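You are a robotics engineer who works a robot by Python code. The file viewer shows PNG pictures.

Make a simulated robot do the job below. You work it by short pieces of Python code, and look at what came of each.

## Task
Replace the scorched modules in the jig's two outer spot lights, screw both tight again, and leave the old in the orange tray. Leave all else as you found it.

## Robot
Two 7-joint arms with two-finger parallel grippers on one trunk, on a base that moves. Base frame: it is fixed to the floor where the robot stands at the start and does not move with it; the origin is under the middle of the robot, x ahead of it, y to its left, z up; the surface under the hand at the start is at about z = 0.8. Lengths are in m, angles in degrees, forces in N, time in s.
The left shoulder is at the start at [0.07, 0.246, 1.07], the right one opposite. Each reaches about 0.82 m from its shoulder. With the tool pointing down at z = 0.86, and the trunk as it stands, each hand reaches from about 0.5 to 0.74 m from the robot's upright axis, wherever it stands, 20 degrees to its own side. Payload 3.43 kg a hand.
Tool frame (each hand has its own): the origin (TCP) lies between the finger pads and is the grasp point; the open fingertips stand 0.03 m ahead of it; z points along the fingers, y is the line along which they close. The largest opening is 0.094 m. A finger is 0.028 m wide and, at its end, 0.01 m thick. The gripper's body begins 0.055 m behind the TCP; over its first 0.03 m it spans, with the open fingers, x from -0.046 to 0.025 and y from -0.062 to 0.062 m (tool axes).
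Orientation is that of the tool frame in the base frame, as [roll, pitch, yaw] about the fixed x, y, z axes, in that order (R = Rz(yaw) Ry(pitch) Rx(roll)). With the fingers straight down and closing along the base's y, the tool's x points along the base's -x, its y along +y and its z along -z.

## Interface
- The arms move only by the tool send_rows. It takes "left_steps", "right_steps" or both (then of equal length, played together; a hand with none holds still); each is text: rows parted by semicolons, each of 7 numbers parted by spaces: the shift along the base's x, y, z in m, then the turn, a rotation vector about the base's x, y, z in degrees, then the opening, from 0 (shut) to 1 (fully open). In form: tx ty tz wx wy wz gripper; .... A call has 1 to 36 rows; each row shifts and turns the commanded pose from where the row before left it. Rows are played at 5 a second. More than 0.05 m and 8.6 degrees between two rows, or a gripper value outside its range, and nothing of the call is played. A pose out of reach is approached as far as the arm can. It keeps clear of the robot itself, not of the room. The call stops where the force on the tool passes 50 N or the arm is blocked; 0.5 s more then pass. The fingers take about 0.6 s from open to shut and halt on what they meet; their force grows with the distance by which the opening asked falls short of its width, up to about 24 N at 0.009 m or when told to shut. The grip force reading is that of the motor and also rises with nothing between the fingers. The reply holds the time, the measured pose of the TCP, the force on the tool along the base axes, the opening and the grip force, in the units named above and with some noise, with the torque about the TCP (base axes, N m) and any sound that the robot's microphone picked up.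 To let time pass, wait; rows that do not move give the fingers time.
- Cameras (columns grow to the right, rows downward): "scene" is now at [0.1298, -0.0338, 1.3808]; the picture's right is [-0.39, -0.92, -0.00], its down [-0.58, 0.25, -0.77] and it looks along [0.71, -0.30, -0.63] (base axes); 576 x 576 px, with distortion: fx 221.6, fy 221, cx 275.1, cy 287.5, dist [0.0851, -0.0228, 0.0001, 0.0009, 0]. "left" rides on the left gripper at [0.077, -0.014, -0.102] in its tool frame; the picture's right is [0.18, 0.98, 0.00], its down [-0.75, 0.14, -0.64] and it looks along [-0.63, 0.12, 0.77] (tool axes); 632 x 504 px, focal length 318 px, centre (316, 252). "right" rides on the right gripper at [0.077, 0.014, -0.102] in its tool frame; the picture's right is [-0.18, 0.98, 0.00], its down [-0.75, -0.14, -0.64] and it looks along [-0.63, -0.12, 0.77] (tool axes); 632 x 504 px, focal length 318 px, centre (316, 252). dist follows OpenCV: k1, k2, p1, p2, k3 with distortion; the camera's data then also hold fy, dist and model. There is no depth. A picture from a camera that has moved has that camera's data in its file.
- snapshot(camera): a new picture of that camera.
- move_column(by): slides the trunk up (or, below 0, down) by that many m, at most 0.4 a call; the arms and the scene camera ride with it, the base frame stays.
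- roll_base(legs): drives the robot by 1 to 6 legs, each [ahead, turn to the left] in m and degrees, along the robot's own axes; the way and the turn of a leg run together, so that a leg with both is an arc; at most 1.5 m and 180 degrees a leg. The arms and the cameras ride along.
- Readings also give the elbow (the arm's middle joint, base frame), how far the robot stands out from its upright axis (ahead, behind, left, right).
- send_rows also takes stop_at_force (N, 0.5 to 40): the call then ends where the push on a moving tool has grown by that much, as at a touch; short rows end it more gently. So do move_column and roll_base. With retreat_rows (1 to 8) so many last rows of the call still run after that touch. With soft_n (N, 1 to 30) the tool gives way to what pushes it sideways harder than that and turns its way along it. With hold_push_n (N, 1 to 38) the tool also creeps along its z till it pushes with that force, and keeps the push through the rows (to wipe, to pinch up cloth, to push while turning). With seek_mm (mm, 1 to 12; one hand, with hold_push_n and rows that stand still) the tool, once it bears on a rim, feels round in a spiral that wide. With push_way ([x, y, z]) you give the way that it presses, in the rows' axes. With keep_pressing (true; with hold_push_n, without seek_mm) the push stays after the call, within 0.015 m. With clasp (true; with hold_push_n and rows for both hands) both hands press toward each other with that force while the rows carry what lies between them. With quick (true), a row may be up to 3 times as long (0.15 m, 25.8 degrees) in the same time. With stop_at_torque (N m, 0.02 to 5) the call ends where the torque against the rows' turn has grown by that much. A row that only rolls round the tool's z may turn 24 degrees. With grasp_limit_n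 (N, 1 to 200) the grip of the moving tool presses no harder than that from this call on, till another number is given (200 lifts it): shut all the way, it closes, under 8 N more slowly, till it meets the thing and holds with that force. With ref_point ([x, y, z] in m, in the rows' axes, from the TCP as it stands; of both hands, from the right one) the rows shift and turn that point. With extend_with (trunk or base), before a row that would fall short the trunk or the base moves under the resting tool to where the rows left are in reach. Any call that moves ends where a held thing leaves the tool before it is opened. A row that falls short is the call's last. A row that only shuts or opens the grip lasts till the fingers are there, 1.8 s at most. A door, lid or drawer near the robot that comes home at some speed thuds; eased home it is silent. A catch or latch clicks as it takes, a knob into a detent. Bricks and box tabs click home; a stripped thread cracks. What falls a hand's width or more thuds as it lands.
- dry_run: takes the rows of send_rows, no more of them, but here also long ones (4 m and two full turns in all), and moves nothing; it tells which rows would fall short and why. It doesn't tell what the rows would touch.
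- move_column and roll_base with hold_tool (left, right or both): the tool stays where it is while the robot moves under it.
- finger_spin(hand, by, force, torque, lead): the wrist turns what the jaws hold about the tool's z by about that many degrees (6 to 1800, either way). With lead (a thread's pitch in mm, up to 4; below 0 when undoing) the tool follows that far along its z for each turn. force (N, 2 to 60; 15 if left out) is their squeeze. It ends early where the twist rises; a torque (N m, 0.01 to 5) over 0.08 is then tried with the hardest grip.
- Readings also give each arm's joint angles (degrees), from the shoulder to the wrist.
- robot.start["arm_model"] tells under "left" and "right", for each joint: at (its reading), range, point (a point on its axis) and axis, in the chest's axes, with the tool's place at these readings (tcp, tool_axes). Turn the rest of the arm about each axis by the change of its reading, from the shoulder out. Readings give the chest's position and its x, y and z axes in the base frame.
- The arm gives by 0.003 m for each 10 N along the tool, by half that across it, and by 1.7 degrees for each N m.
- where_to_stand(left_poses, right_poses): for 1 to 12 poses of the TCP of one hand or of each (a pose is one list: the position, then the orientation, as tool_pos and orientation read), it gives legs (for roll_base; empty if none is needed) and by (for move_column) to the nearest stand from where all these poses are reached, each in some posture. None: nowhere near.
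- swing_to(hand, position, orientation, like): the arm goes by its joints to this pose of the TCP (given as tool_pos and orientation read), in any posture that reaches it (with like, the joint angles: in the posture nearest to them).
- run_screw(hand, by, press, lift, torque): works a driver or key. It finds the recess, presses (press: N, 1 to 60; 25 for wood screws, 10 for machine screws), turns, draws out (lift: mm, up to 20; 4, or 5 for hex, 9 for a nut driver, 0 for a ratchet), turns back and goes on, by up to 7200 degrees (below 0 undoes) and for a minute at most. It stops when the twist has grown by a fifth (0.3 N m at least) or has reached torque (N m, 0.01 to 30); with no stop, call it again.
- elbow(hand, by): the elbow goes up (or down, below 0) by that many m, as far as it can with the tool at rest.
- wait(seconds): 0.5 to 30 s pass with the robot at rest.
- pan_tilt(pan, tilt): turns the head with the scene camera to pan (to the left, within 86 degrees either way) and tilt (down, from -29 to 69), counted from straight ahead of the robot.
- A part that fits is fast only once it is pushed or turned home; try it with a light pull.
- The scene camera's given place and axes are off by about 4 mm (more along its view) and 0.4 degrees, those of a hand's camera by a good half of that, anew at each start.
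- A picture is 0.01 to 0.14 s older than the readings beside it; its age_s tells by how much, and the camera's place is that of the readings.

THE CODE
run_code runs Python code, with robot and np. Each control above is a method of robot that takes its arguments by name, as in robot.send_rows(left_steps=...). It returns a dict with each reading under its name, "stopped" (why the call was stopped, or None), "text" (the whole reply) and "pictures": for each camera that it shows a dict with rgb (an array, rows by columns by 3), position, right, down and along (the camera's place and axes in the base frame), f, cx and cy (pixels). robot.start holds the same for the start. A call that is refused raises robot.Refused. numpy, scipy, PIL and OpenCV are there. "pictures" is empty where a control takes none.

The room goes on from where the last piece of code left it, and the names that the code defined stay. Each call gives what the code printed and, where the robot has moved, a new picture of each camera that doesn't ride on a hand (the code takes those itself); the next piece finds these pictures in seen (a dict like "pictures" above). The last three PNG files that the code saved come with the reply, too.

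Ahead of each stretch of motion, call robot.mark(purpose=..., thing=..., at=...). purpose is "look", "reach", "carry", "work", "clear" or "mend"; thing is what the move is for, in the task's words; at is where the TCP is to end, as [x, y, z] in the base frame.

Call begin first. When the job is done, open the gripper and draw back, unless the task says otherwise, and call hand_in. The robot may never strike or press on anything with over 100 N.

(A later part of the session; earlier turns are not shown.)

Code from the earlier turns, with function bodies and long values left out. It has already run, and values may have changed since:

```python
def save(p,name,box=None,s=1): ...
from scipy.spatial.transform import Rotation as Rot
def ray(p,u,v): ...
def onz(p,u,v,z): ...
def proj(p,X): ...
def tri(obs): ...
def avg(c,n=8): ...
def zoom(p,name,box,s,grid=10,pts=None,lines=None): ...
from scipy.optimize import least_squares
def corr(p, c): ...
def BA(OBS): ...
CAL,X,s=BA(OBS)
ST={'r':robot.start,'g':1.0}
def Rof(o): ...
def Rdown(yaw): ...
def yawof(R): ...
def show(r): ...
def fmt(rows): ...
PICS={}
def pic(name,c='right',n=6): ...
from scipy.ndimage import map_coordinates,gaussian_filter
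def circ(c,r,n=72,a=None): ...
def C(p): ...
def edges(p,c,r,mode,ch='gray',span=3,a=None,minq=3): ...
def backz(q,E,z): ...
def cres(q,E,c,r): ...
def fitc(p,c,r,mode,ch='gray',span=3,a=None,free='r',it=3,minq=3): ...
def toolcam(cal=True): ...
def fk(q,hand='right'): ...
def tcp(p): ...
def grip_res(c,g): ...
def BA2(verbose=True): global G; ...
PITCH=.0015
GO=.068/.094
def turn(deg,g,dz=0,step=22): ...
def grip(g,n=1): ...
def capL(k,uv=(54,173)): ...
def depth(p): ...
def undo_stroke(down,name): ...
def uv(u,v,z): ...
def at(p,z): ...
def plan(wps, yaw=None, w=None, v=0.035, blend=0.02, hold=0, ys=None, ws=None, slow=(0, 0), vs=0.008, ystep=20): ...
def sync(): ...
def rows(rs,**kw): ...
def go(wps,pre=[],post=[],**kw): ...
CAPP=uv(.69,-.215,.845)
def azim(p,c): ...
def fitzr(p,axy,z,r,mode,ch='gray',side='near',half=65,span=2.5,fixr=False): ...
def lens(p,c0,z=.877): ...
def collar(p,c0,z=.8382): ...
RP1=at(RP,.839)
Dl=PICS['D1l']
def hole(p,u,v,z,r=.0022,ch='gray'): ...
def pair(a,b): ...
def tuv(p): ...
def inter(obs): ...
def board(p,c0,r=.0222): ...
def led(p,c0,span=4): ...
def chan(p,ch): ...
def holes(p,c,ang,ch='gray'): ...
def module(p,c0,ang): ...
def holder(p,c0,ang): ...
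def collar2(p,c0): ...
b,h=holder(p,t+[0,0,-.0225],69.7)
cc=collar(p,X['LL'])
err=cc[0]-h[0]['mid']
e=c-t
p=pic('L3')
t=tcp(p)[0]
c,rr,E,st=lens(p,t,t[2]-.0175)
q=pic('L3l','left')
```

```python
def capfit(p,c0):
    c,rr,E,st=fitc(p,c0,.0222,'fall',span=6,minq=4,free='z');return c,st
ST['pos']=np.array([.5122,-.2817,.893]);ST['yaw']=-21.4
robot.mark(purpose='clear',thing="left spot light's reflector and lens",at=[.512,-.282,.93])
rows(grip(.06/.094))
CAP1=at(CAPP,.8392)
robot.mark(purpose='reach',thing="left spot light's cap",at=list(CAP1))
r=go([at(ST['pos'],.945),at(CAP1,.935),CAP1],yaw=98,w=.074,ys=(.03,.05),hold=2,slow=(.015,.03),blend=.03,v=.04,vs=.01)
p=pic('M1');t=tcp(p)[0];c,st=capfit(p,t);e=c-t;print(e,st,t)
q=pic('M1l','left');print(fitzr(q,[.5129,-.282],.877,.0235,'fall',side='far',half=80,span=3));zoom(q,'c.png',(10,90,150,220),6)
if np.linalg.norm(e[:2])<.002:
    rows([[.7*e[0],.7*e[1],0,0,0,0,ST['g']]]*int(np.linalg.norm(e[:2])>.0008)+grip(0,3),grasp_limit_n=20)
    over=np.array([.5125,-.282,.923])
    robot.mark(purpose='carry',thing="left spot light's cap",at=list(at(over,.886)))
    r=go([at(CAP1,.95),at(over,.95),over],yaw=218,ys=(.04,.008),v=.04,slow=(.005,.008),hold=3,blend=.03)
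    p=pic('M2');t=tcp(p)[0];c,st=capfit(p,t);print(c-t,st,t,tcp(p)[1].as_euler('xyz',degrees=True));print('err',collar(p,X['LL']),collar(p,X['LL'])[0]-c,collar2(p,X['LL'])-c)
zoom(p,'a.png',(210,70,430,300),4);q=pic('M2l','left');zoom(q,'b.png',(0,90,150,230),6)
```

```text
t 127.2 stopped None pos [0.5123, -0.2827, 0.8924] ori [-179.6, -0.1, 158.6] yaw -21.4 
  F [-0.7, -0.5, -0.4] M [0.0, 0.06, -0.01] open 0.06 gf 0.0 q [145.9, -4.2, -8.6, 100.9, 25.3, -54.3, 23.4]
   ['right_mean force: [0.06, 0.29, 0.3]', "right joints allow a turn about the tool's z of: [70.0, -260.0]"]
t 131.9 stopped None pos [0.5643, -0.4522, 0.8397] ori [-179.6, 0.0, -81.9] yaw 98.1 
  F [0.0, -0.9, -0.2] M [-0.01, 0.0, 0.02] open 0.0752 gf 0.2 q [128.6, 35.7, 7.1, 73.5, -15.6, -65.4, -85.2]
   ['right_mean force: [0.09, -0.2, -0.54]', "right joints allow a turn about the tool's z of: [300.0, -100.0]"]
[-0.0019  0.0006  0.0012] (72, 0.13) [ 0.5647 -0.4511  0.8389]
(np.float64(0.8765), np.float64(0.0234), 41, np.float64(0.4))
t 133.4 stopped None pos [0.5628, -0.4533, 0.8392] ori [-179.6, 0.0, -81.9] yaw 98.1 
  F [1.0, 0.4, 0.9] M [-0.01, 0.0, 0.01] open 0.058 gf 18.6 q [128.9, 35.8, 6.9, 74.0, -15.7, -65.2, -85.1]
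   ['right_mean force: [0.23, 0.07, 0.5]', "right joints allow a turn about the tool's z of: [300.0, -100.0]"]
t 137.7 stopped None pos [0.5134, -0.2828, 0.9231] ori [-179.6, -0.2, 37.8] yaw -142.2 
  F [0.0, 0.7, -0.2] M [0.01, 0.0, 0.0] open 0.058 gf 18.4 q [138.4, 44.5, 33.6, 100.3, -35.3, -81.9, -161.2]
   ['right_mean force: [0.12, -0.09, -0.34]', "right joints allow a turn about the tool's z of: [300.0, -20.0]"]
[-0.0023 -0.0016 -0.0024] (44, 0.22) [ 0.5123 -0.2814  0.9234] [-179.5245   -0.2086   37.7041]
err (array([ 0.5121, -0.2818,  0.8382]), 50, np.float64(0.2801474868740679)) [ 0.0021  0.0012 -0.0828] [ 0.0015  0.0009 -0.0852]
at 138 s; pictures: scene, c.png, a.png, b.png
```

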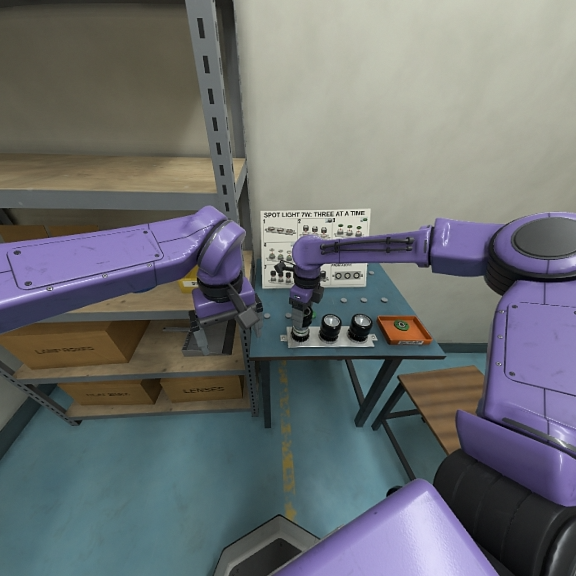

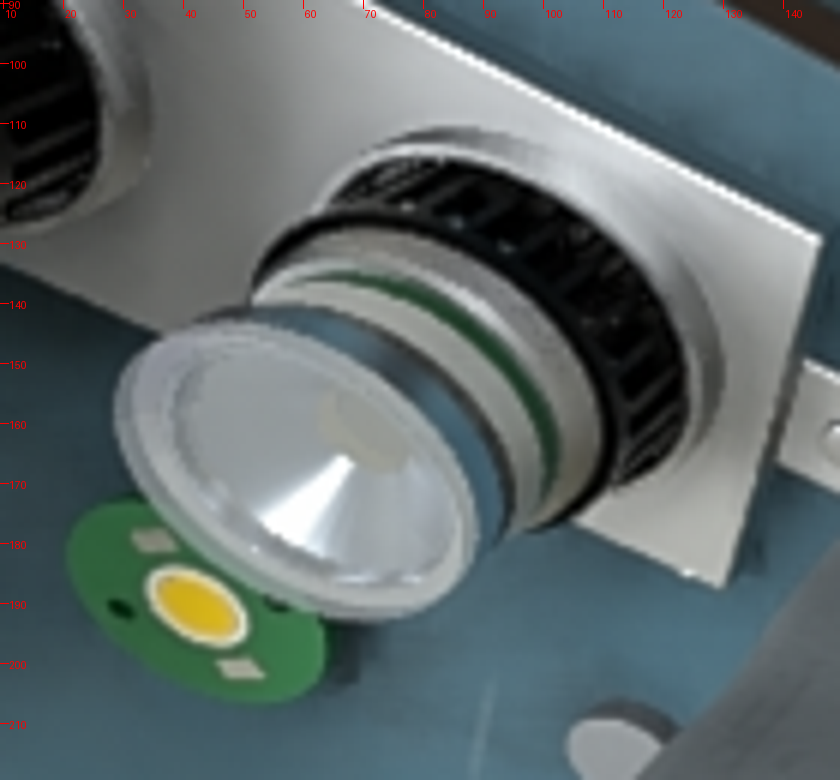

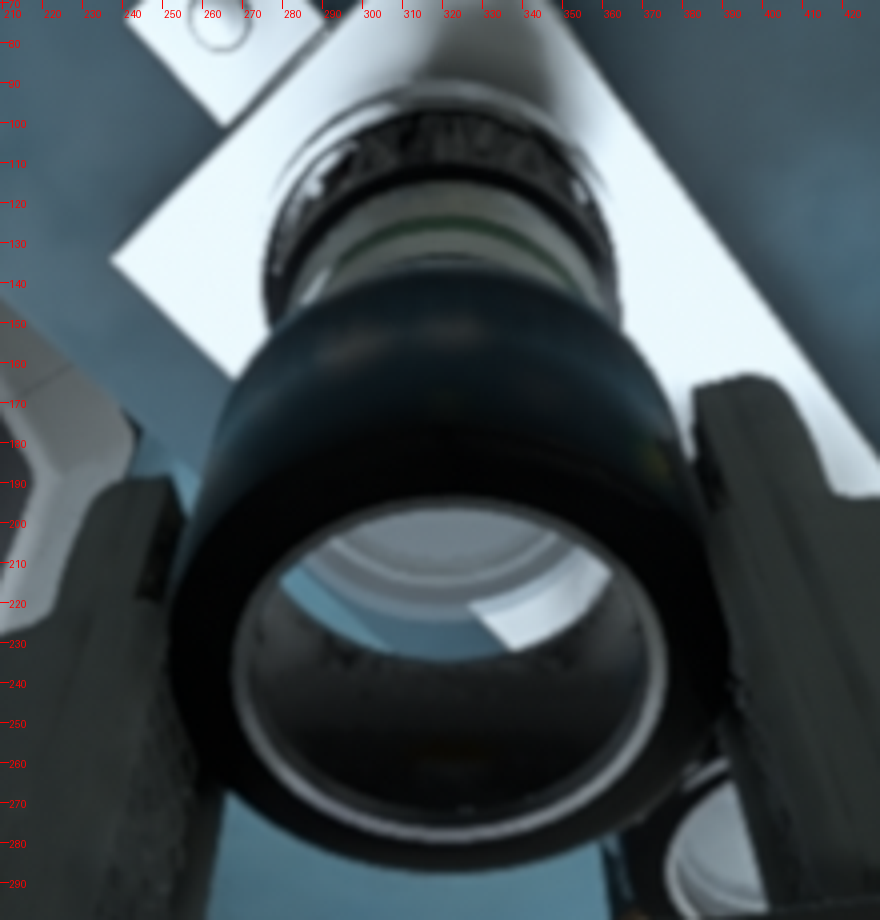

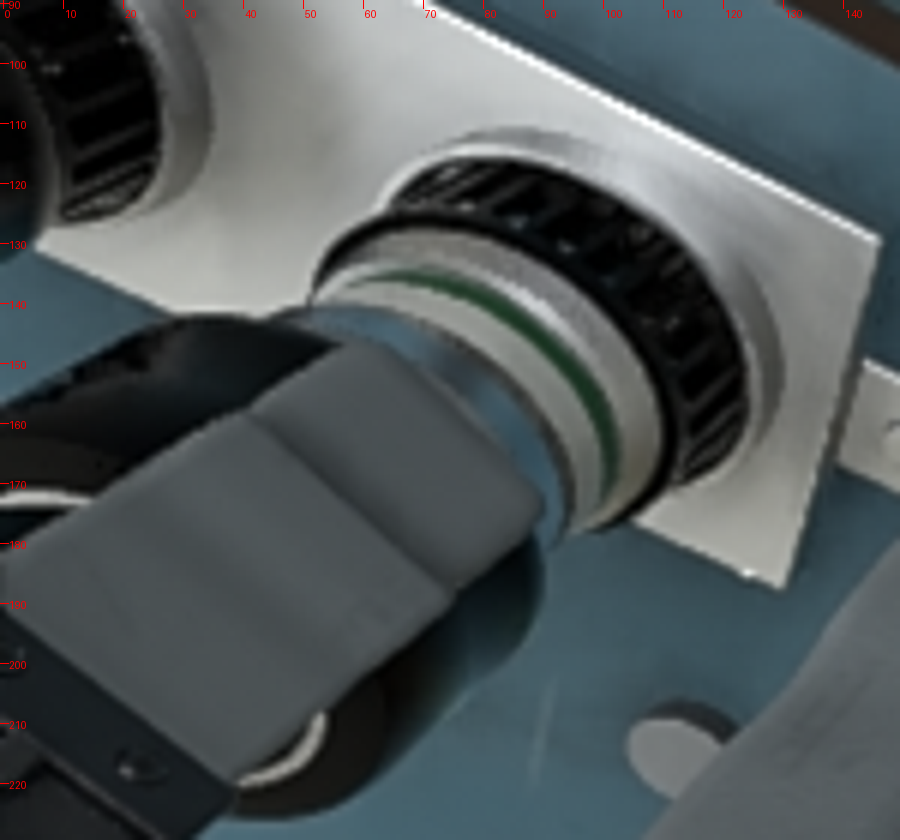

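```python
def capfit(p,c0,span=2.5):
    c,rr,E,st=fitc(p,c0,.0222,'fall',span=span,minq=3,free='z');return c,st
p=PICS['M2'];t,Rt=tcp(p);c,st=capfit(p,t);cb=c+Rt.apply([0,0,.04]);print(c-t,st,cb-t)
err=.5*(collar(p,X['LL'])[0]+collar2(p,X['LL']))-cb;print('err',err)
a=208+np.arange(-35,36,3)
def fitxy(p,c,r,mode,a,span=3):
    for k in range(3):
        E=edges(p,c,r,mode,'gray',span if k==0 else 2,a,1);s=least_squares(lambda x:cres(C(p),E,at(x,c[2]),r),c[:2],loss='cauchy',f_scale=.5,x_scale=.001);c=at(s.x,c[2])
    return c,len(E),s.fun.std()
print('lens ring',fitxy(p,at(t,.8755),.018,'ridge',a)[0]-cb, 'ref',fitxy(PICS['A8'],at(tcp(PICS['A8'])[0],.8755),.018,'ridge',a)[0]-capfit(PICS['A8'],tcp(PICS['A8'])[0])[0])
print('cap inner',fitzr(p,cb,cb[2],.0255,'fall',side='far',half=40,span=4))
if np.linalg.norm(err[:2])<.0015:
    r=rows([[.7*err[0],.7*err[1],-.002,0,0,0,0]]+[[0,0,-.003,0,0,0,0]]*11+[[0,0,-.0015,0,0,0,0]]*4+grip(0,2),stop_at_force=2.5)
    p=pic('M3');t=tcp(p)[0];print(t,depth(p))
zoom(p,'a.png',(220,90,420,300),4);q=pic('M3l','left');zoom(q,'b.png',(0,90,150,230),6)
```

```text
[ 0.0005 -0.0002  0.0005] (71, 0.1) [ 0.0004  0.0001 -0.0395]
err [-0.0009 -0.0006 -0.047 ]
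lens ring [-0.001   0.     -0.0085] ref [ 0.0004  0.0006 -0.012 ]
cap inner (np.float64(0.8849), np.float64(0.0258), 21, np.float64(0.25))
t 141.4 stopped stopped in row 16 (right hand): the force on the tool changed by as much as was asked; the commanded pose now lies on the row's line, as far along as the tool got pos [0.5112, -0.2839, 0.884] ori [-179.4, -0.1, 37.7] yaw -142.3 
  F [0.1, 0.9, 0.4] M [0.04, 0.02, 0.02] open 0.058 gf 18.8 q [134.4, 44.5, 32.7, 101.0, -40.0, -76.3, -162.1]
   ["right joints allow a turn about the tool's z of: [310.0, -20.0]", "stopped in row 16 (right hand): the force on the tool changed by as much as was asked; the commanded pose now lies on the row's line, as far along as the tool got"]
[ 0.5114 -0.2817  0.8852] (array([ 0.0005, -0.0002,  0.0005]), (np.float64(16.452360910620058), np.float64(0.002499999999999999)))
at 141 s; pictures: scene, a.png, b.png
```

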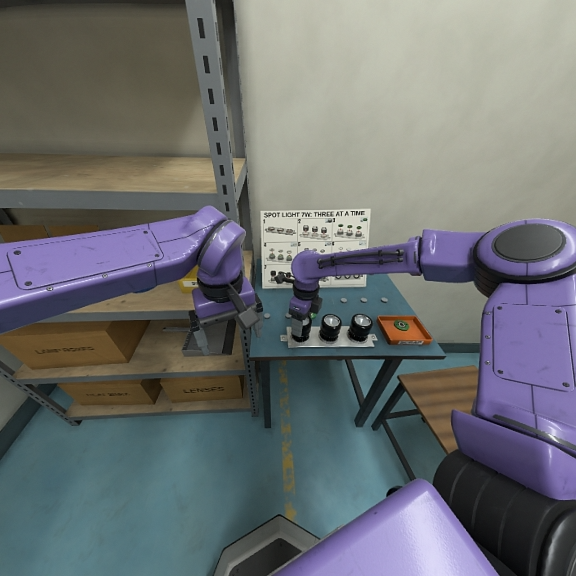

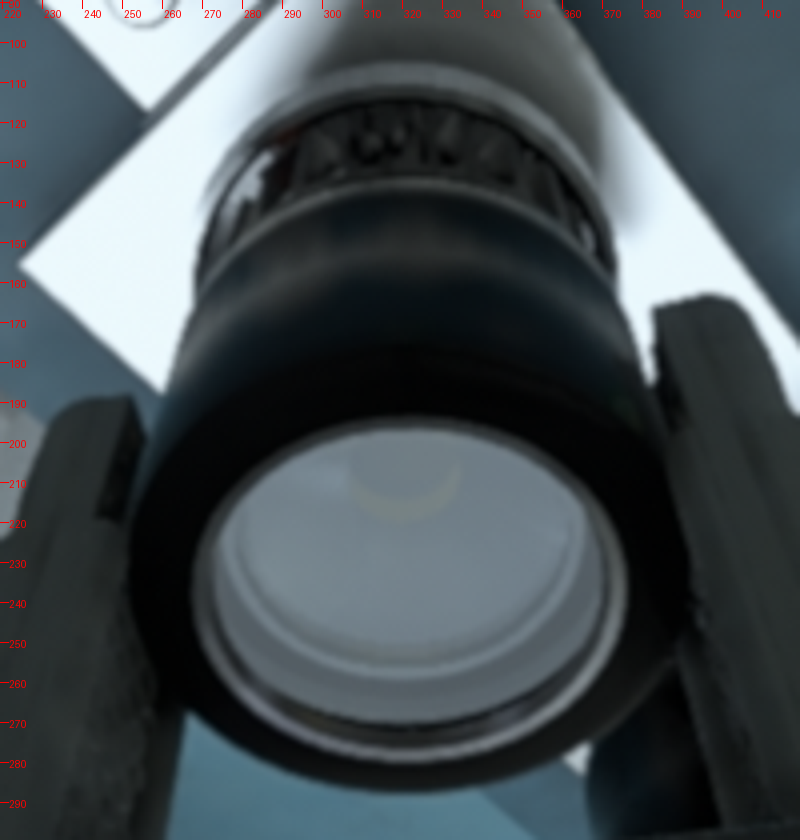

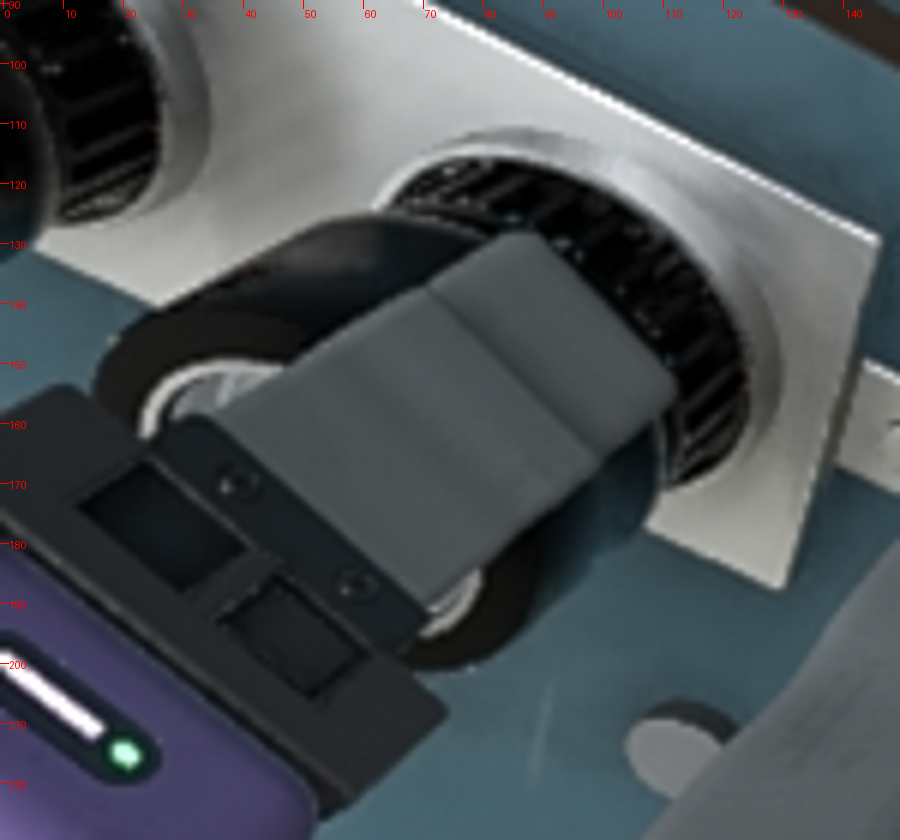

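```python
def depth(p):
    t,_=tcp(p);c,st=capfit(p,onz(C(p),321.5,237,t[2])+Rot.from_euler('z',yawof(tcp(p)[1]),degrees=True).apply([.001,0,0]),4)
    a=yawof(tcp(p)[1])+np.arange(-75,55,5);im=chan(p,'gray');out=[]
    for dz in np.arange(.0048,.02,.0001):
        f=lambda r:map_coordinates(im,proj(C(p),circ(c-[0,0,dz],r,a=a))[:,::-1].T,order=1).mean()
        out.append((round(float(min(f(.018)-f(.0168),f(.018)-f(.0192))),1),round(float(dz),4)))
    return (c-t),st,max(out)
print([depth(PICS[k]) for k in('A2','A6','A8','M3')])
ST['pos']=np.array([.5119,-.2824,.884]);ST['yaw']=218.
robot.mark(purpose='work',thing="left spot light's cap",at=[.512,-.282,.88])
r=rows([[0,0,-.0012,0,0,0,0]]+turn(-240,0,-.001,step=20)+grip(0,2),stop_at_torque=.4,grasp_limit_n=20)
p=pic('N1');print(depth(p));q=pic('N1l','left');capL('N1l');zoom(p,'a.png',(220,90,420,300),4);zoom(q,'b.png',(0,90,150,230),6)
```

```text
[(array([-0.0008,  0.0002,  0.0004]), (72, 0.1), (11.0, 0.0062)), (array([ 0.0003, -0.0004,  0.0013]), (69, 0.12), (15.1, 0.01)), (array([ 0.0007, -0.0001,  0.0015]), (70, 0.18), (13.9, 0.0128)), (array([ 0.0005, -0.0002,  0.0005]), (72, 0.09), (11.6, 0.0106))]
t 144.6 stopped None pos [0.5121, -0.2838, 0.8839] ori [-179.7, 0.2, 158.0] yaw -22.0 
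  F [-0.4, 0.4, 2.6] M [0.0, 0.01, 0.01] open 0.058 gf 18.4 q [144.7, -4.7, -9.0, 101.1, 26.1, -52.5, 22.5]
   ['right_mean force: [-0.45, 0.66, 2.37]', "right joints allow a turn about the tool's z of: [70.0, -260.0]"]
(array([-0.0001,  0.0006,  0.0005]), (72, 0.1), (8.8, 0.0105))
N1l [ 0.5119 -0.2821  0.8843] (61, 0.16) [[ 53.2693 173.7149]]
at 145 s; pictures: scene, a.png, b.png
```

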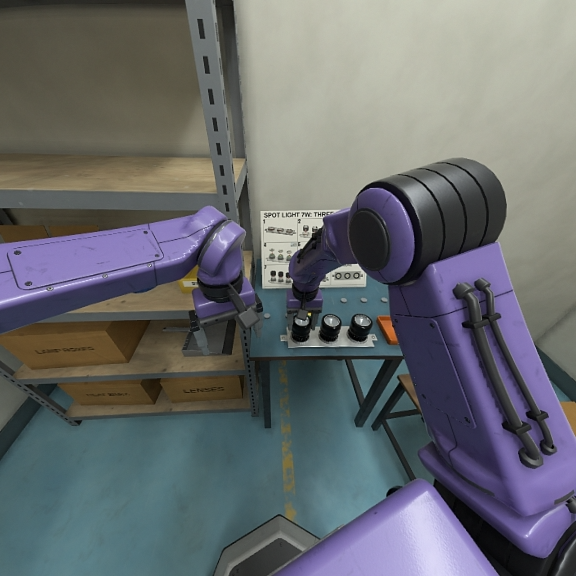

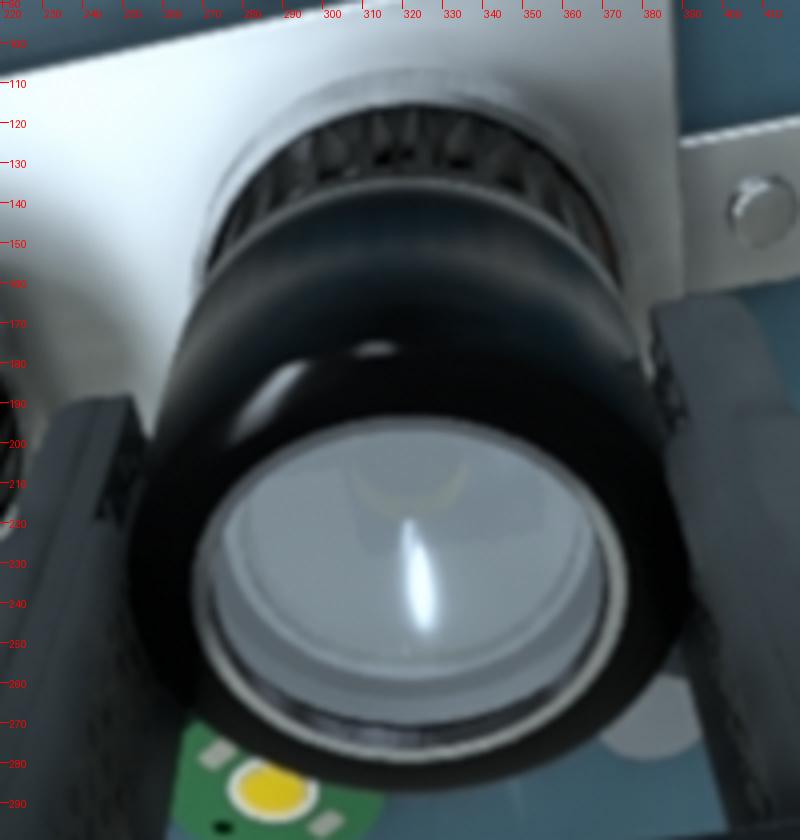

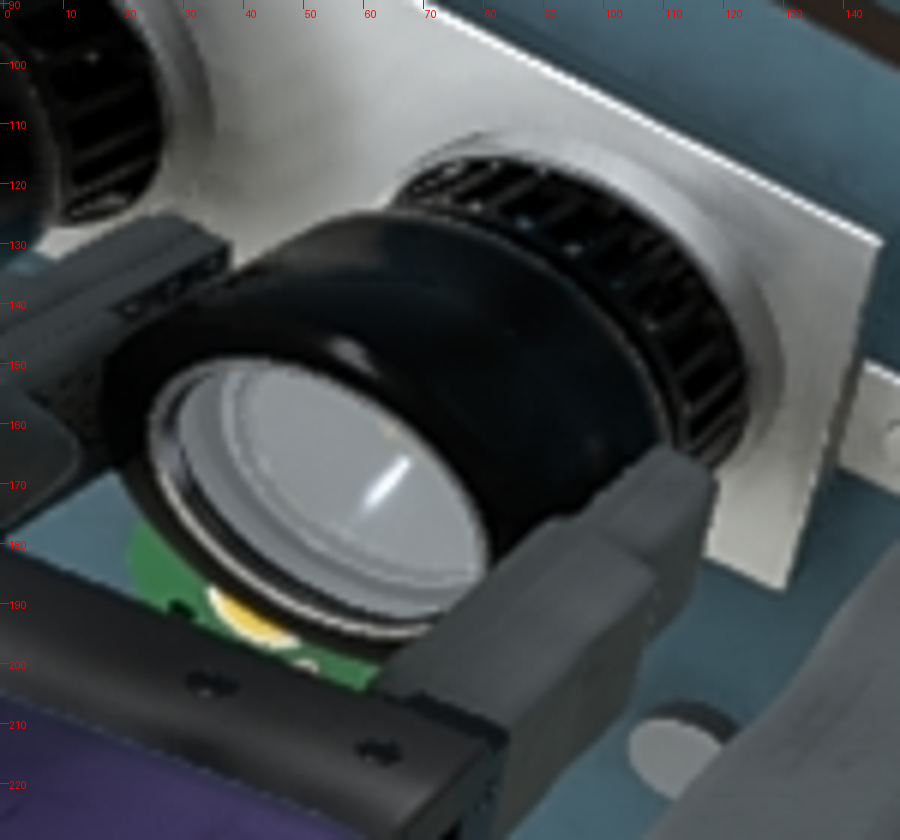

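```python
def do_stroke(tq=.4,step=20,deg=240):
    return rows(grip(GO)+turn(240,GO,.0015,step=24)+grip(0)+[[0,0,-.0015,0,0,0,0]]+turn(-deg,0,-.001*deg/240,step=step)+grip(0,2),stop_at_torque=tq,grasp_limit_n=20)
r=do_stroke()
p=pic('N2');print(depth(p));q=pic('N2l','left');capL('N2l');zoom(p,'a.png',(220,90,420,300),4)
```

```text
t 151.4 stopped None pos [0.5123, -0.2818, 0.8819] ori [-179.8, -0.1, 157.9] yaw -22.1 
  F [0.1, 1.7, 2.6] M [0.14, -0.11, 0.02] open 0.0583 gf 19.0 q [144.4, -4.7, -9.1, 100.9, 26.6, -52.7, 22.2]
   ['right_mean force: [-0.32, 0.65, 2.9]', "right joints allow a turn about the tool's z of: [70.0, -260.0]"]
(array([-0.0002,  0.0006,  0.0015]), (72, 0.1), (6.9, 0.0092))
N2l [ 0.5124 -0.282   0.8831] (63, 0.15) [[ 54.0592 173.3562]]
at 151 s; pictures: scene, a.png
```

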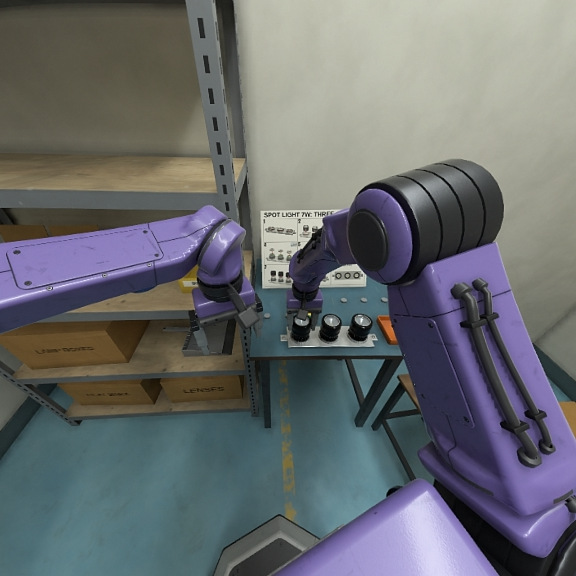

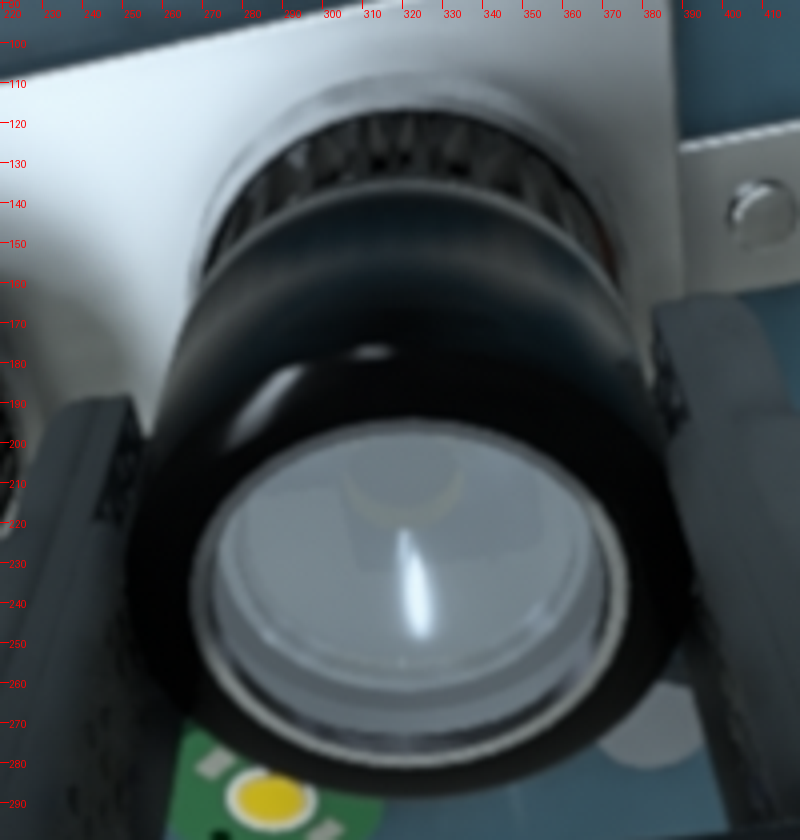

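```python
r=do_stroke()
p=pic('N3');print(depth(p));q=pic('N3l','left');capL('N3l')
if not r['stopped']:
    r=do_stroke(step=15)
    p=pic('N4');print(depth(p));q=pic('N4l','left');capL('N4l',(56,172))
zoom(p,'a.png',(220,90,420,300),4)
```

```text
t 158.1 stopped None pos [0.5117, -0.2822, 0.8806] ori [-179.6, -0.1, 157.9] yaw -22.1 
  F [-0.3, -0.1, 3.4] M [0.09, -0.04, 0.01] open 0.0588 gf 19.0 q [144.1, -4.7, -8.9, 100.9, 26.1, -52.2, 22.5]
   ['right_mean force: [-0.43, 0.41, 2.07]', "right joints allow a turn about the tool's z of: [70.0, -260.0]"]
(array([0.0001, 0.0005, 0.0021]), (72, 0.11), (8.8, 0.0081))
N3l [ 0.5121 -0.2817  0.8823] (61, 0.15) [[ 55.1136 172.9548]]
t 165.6 stopped None pos [0.5116, -0.2815, 0.8797] ori [-179.9, -0.2, 157.9] yaw -22.1 
  F [-0.9, 2.4, 4.3] M [0.21, -0.05, 0.05] open 0.0581 gf 18.8 q [144.1, -3.5, -8.3, 100.9, 24.5, -52.0, 23.3]
   ['right_mean force: [0.15, 1.51, 3.67]', "right joints allow a turn about the tool's z of: [70.0, -260.0]"]
(array([-0.0001,  0.0006,  0.0023]), (72, 0.1), (10.2, 0.0069))
N4l [ 0.5122 -0.2823  0.8808] (60, 0.17) [[ 55.0669 171.9766]]
at 166 s; pictures: scene, a.png
```

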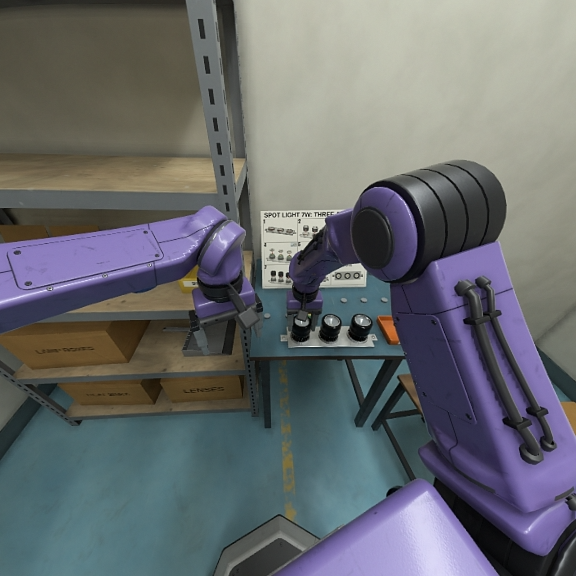

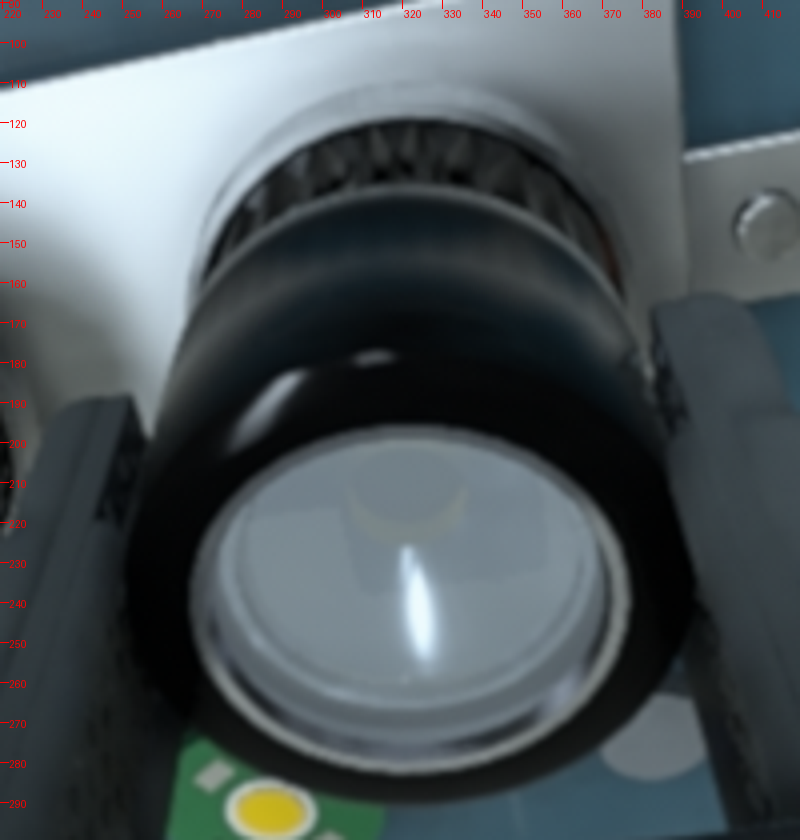

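```python
rs=grip(GO)+turn(240,GO,.0015,step=24)+grip(0)+[[0,0,-.0012,0,0,0,0]]+turn(-120,0,-.0005,step=15)+turn(-105,0,-.0004,step=7)
print(len(rs));r=rows(rs,stop_at_torque=.5,grasp_limit_n=200)
p=pic('N5');print(depth(p));q=pic('N5l','left');zoom(p,'a.png',(220,90,420,300),4);zoom(q,'b.png',(0,90,150,230),6)
```

```text
36
t 171.8 stopped stopped in row 24 (right hand): the torque grew by the amount asked; the commanded pose is now the measured one pos [0.5119, -0.2828, 0.8777] ori [-179.8, -0.3, -88.2] yaw 91.8 
  F [-0.6, 0.7, 0.5] M [0.02, 0.04, -0.01] open 0.0585 gf 24.0 q [144.3, 20.3, 8.7, 101.6, -15.8, -55.1, -60.3]
   ["right joints allow a turn about the tool's z of: [190.0, -140.0]", 'stopped in row 24 (right hand): the torque grew by the amount asked; the commanded pose is now the measured one']
(array([-0.0003,  0.0034, -0.0052]), (27, 0.28), (0.4, 0.0081))
at 172 s; pictures: scene, a.png, b.png
```

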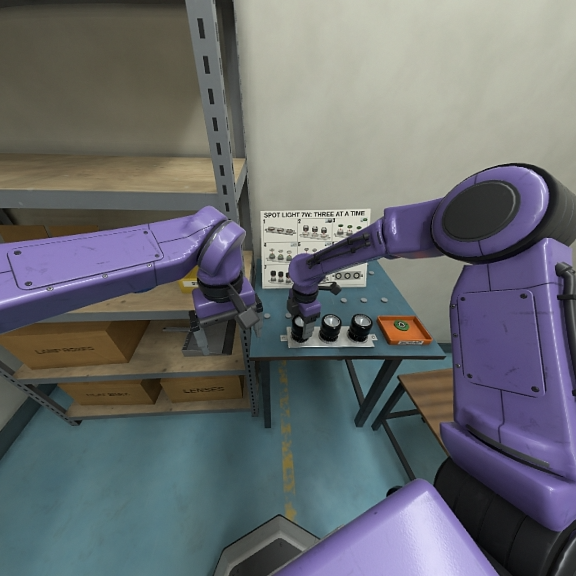

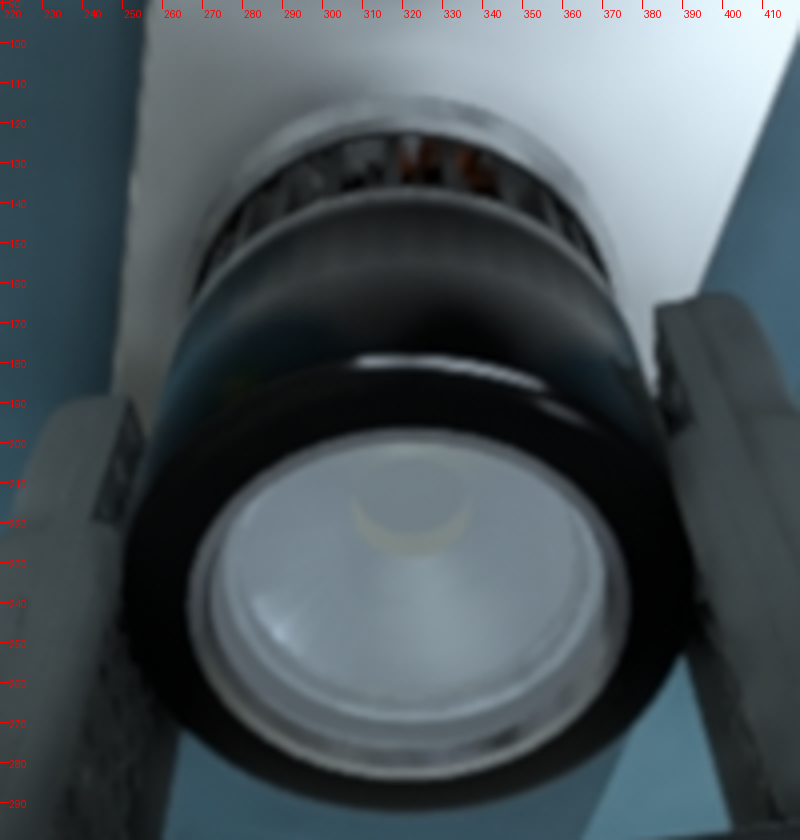

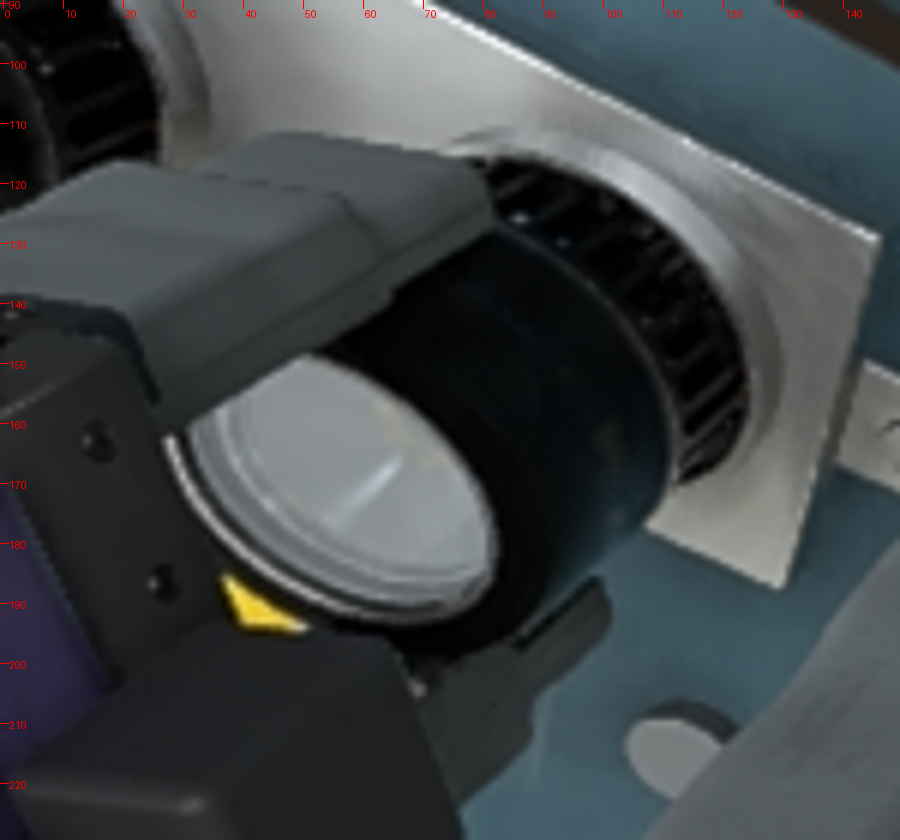

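```python
r=rows([[0,0,-.001,0,0,0,0]]+turn(-18,0,0,step=1.5)+grip(0,2),stop_at_torque=.8)
p=pic('N6');t=tcp(p)[0];print(capfit(p,t+[0,0,.003]));q=pic('N6l','left');zoom(p,'a.png',(220,90,420,300),4);zoom(q,'b.png',(0,90,150,230),6)
```

```text
t 173.4 stopped stopped in row 6 (right hand): the torque grew by the amount asked; the commanded pose is now the measured one pos [0.5121, -0.2827, 0.8776] ori [-179.9, -0.4, -90.0] yaw 90.0 
  F [0.8, 0.5, 0.7] M [-0.02, -0.03, 0.16] open 0.0585 gf 24.2 q [144.2, 19.8, 8.4, 101.4, -15.0, -55.2, -58.9]
   ["right joints allow a turn about the tool's z of: [180.0, -150.0]", 'stopped in row 6 (right hand): the torque grew by the amount asked; the commanded pose is now the measured one']
(array([ 0.5104, -0.2815,  0.8817]), (72, 0.14))
at 173 s; pictures: scene, a.png, b.png
```

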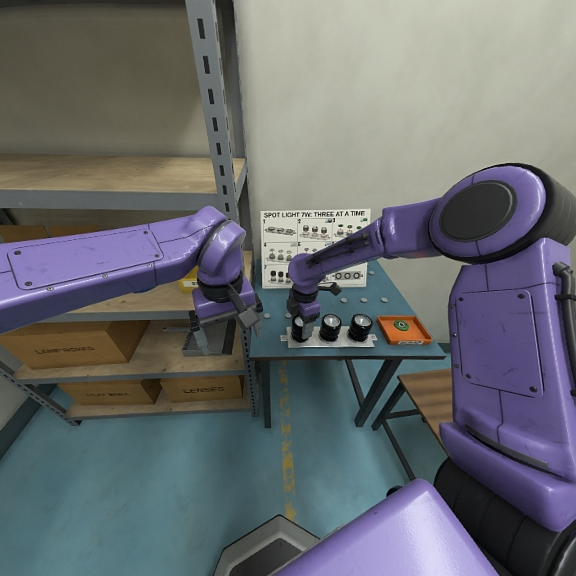

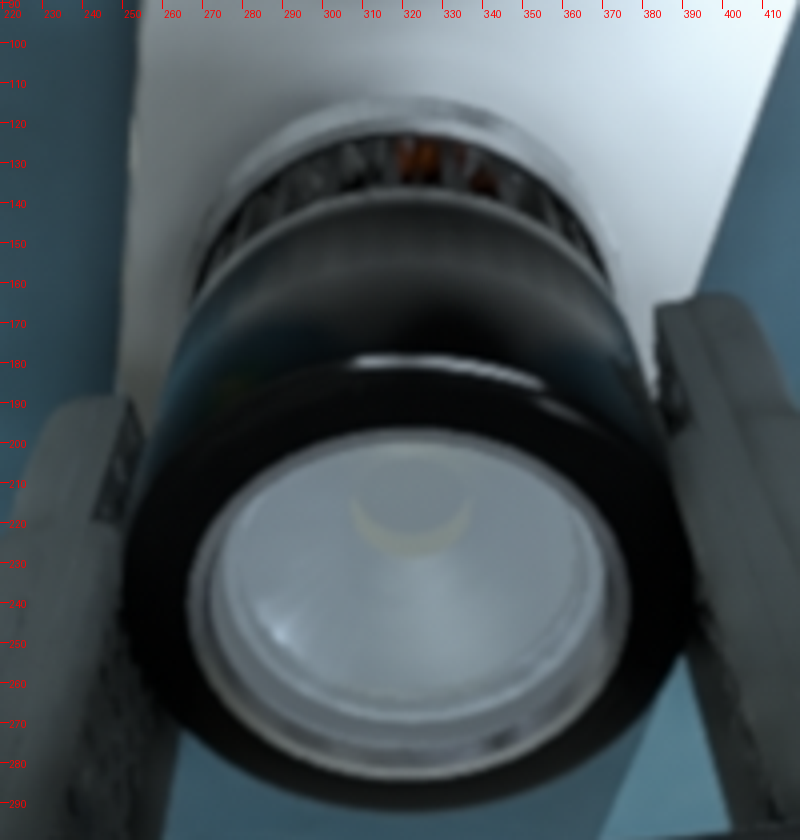

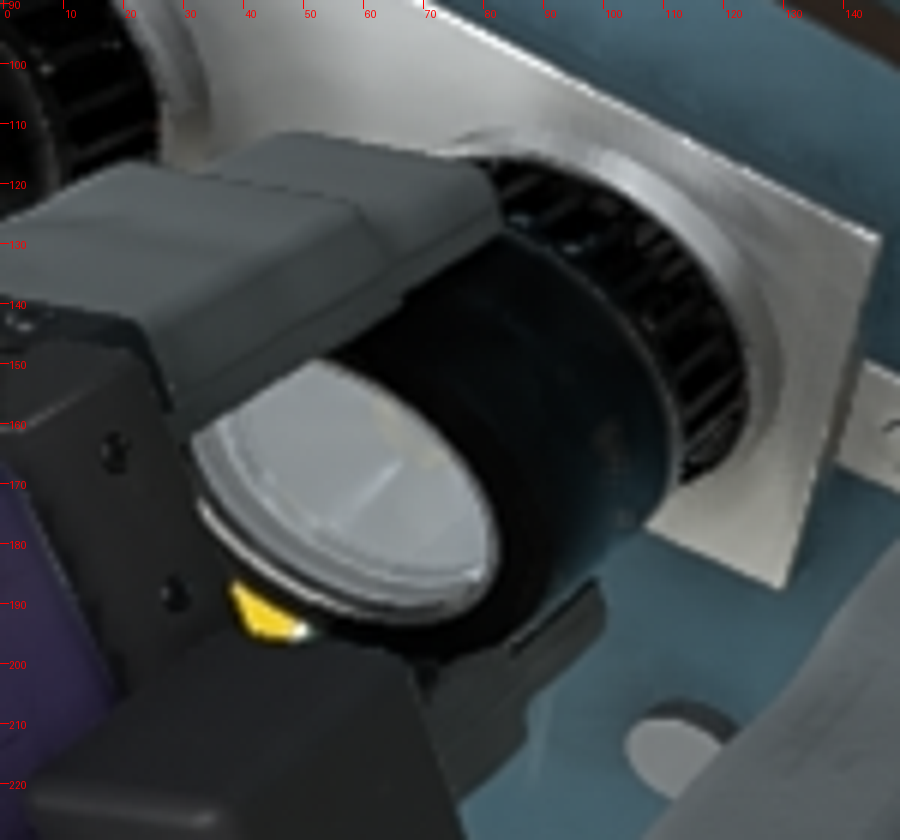

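```python
LRc=np.array([.4467,-.4495,.881]);d=LRc-ST['pos']
Y0=-80;SW=280
print(robot.dry_run(right_steps=fmt([[0,0,.06,0,0,0,.8],[d[0],d[1],0,0,0,Y0-ST['yaw'],.8],[0,0,d[2]-.06,0,0,0,.8]]+[[0,0,0,0,0,20,.8]]*15))['text'])
robot.mark(purpose='clear',thing="left spot light's cap",at=[.512,-.2825,.93])
rows(grip(.072/.094))
robot.mark(purpose='reach',thing="right spot light's cap",at=list(LRc))
r=go([at(ST['pos'],.942),at(LRc,.942),LRc],yaw=Y0,ys=(.015,.02),hold=2,slow=(.02,.03),blend=.025,vs=.01)
p=pic('O1');t=tcp(p)[0];c,st=capfit(p,X['LR'],5);print(c,c-t,st,depth(p));save(p,'a.png',s=1.5)
q=pic('O1l','left');capL('O1l',(56.5,172));zoom(q,'b.png',(0,90,150,230),6)
```

```text
every row is in reach
t 173.9 stopped None pos [0.5123, -0.283, 0.8774] ori [-179.9, -0.4, -90.0] yaw 90.0 
  F [-0.4, -0.5, 0.6] M [0.02, 0.01, -0.02] open 0.0717 gf 0.1 q [144.1, 19.8, 8.4, 101.3, -15.1, -55.2, -58.9]
   ['right_mean force: [0.2, 0.14, 0.41]', "right joints allow a turn about the tool's z of: [180.0, -150.0]"]
t 179.4 stopped None pos [0.4474, -0.4507, 0.8808] ori [-179.7, -0.3, 99.6] yaw -80.4 
  F [0.0, -0.7, -0.1] M [-0.01, 0.04, -0.02] open 0.0717 gf 0.0 q [144.3, 3.7, -31.9, 104.8, 35.9, -52.4, 49.7]
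   ['right_mean force: [0.1, -0.53, -0.34]', "right joints allow a turn about the tool's z of: [140.0, -300.0]"]
[ 0.4468 -0.4506  0.8774] [ 0.0006 -0.0024 -0.003 ] (45, 0.24) (array([0.0006, 0.0009, 0.0001]), (72, 0.09), (15.3, 0.0061))
O1l [ 0.5112 -0.2809  0.8816] (72, 0.15) [[ 56.0097 171.4734]]
at 179 s; pictures: scene, a.png, b.png
```

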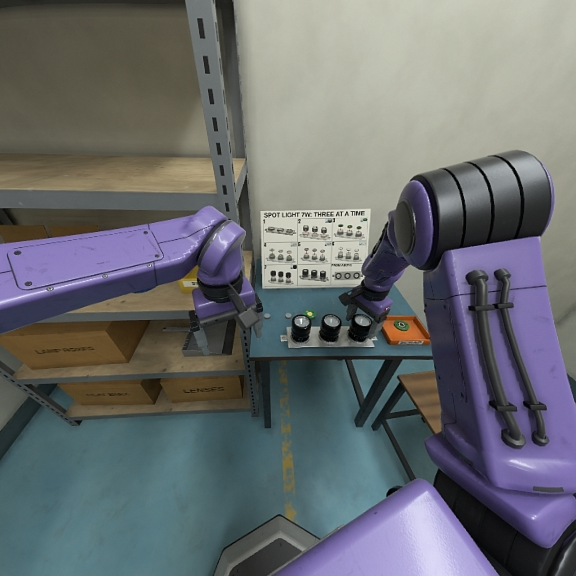

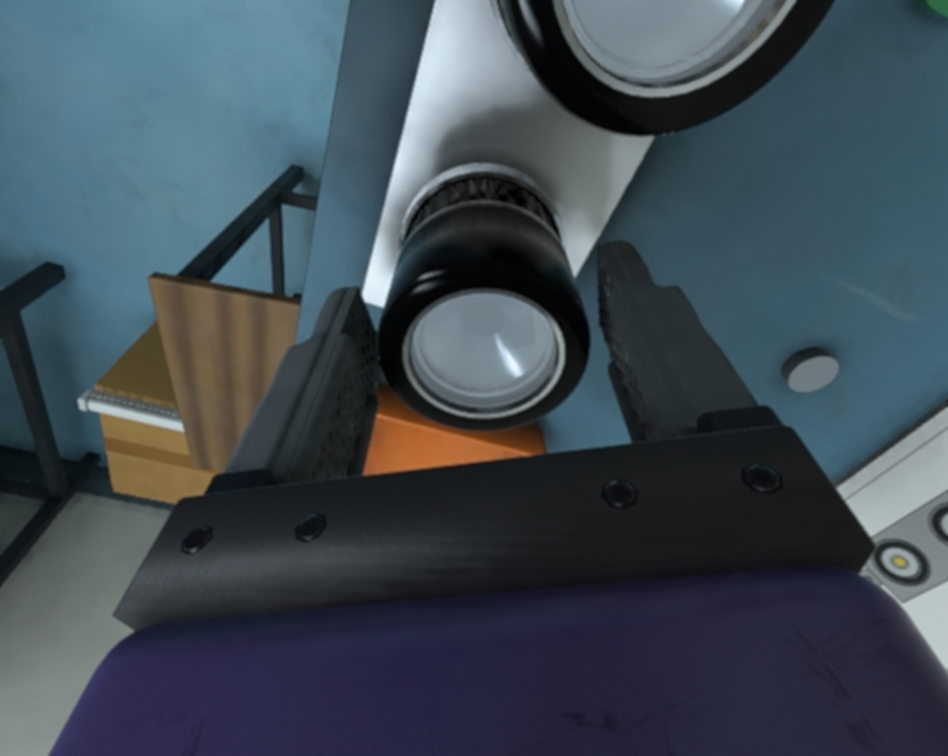

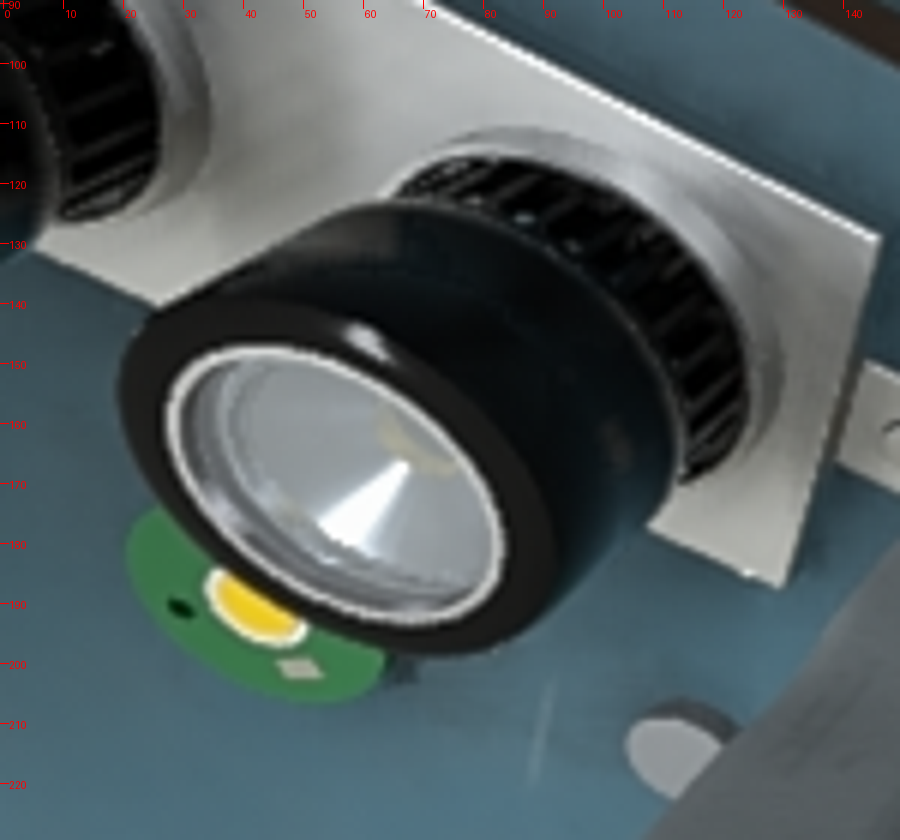

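```python
robot.mark(purpose='work',thing="right spot light's cap",at=list(at(LRc,.887)))
SW=280;dzs=PITCH*SW/360
r=rows([[.0004,.0006,0,0,0,0,GO]]+grip(0)+turn(16,0,-.0004,step=6)+turn(SW-16,0,dzs+.0004)+grip(0,2),grasp_limit_n=200)
p=pic('O2');print(depth(p));zoom(p,'a.png',(220,90,420,300),4)
```

```text
t 183.7 stopped None pos [0.4458, -0.4491, 0.8807] ori [-179.8, -0.2, 19.8] yaw -160.2 
  F [-1.6, 0.9, -0.5] M [0.07, 0.01, -0.04] open 0.0582 gf 24.0 q [163.5, 64.0, 1.2, 105.1, -45.5, -80.8, -161.7]
   ['right_mean force: [-1.1, 0.42, 0.47]', "right joints allow a turn about the tool's z of: [360.0, -20.0]"]
(array([ 0.0007, -0.0003,  0.0006]), (72, 0.15), (17.3, 0.0074))
at 184 s; pictures: scene, a.png
```

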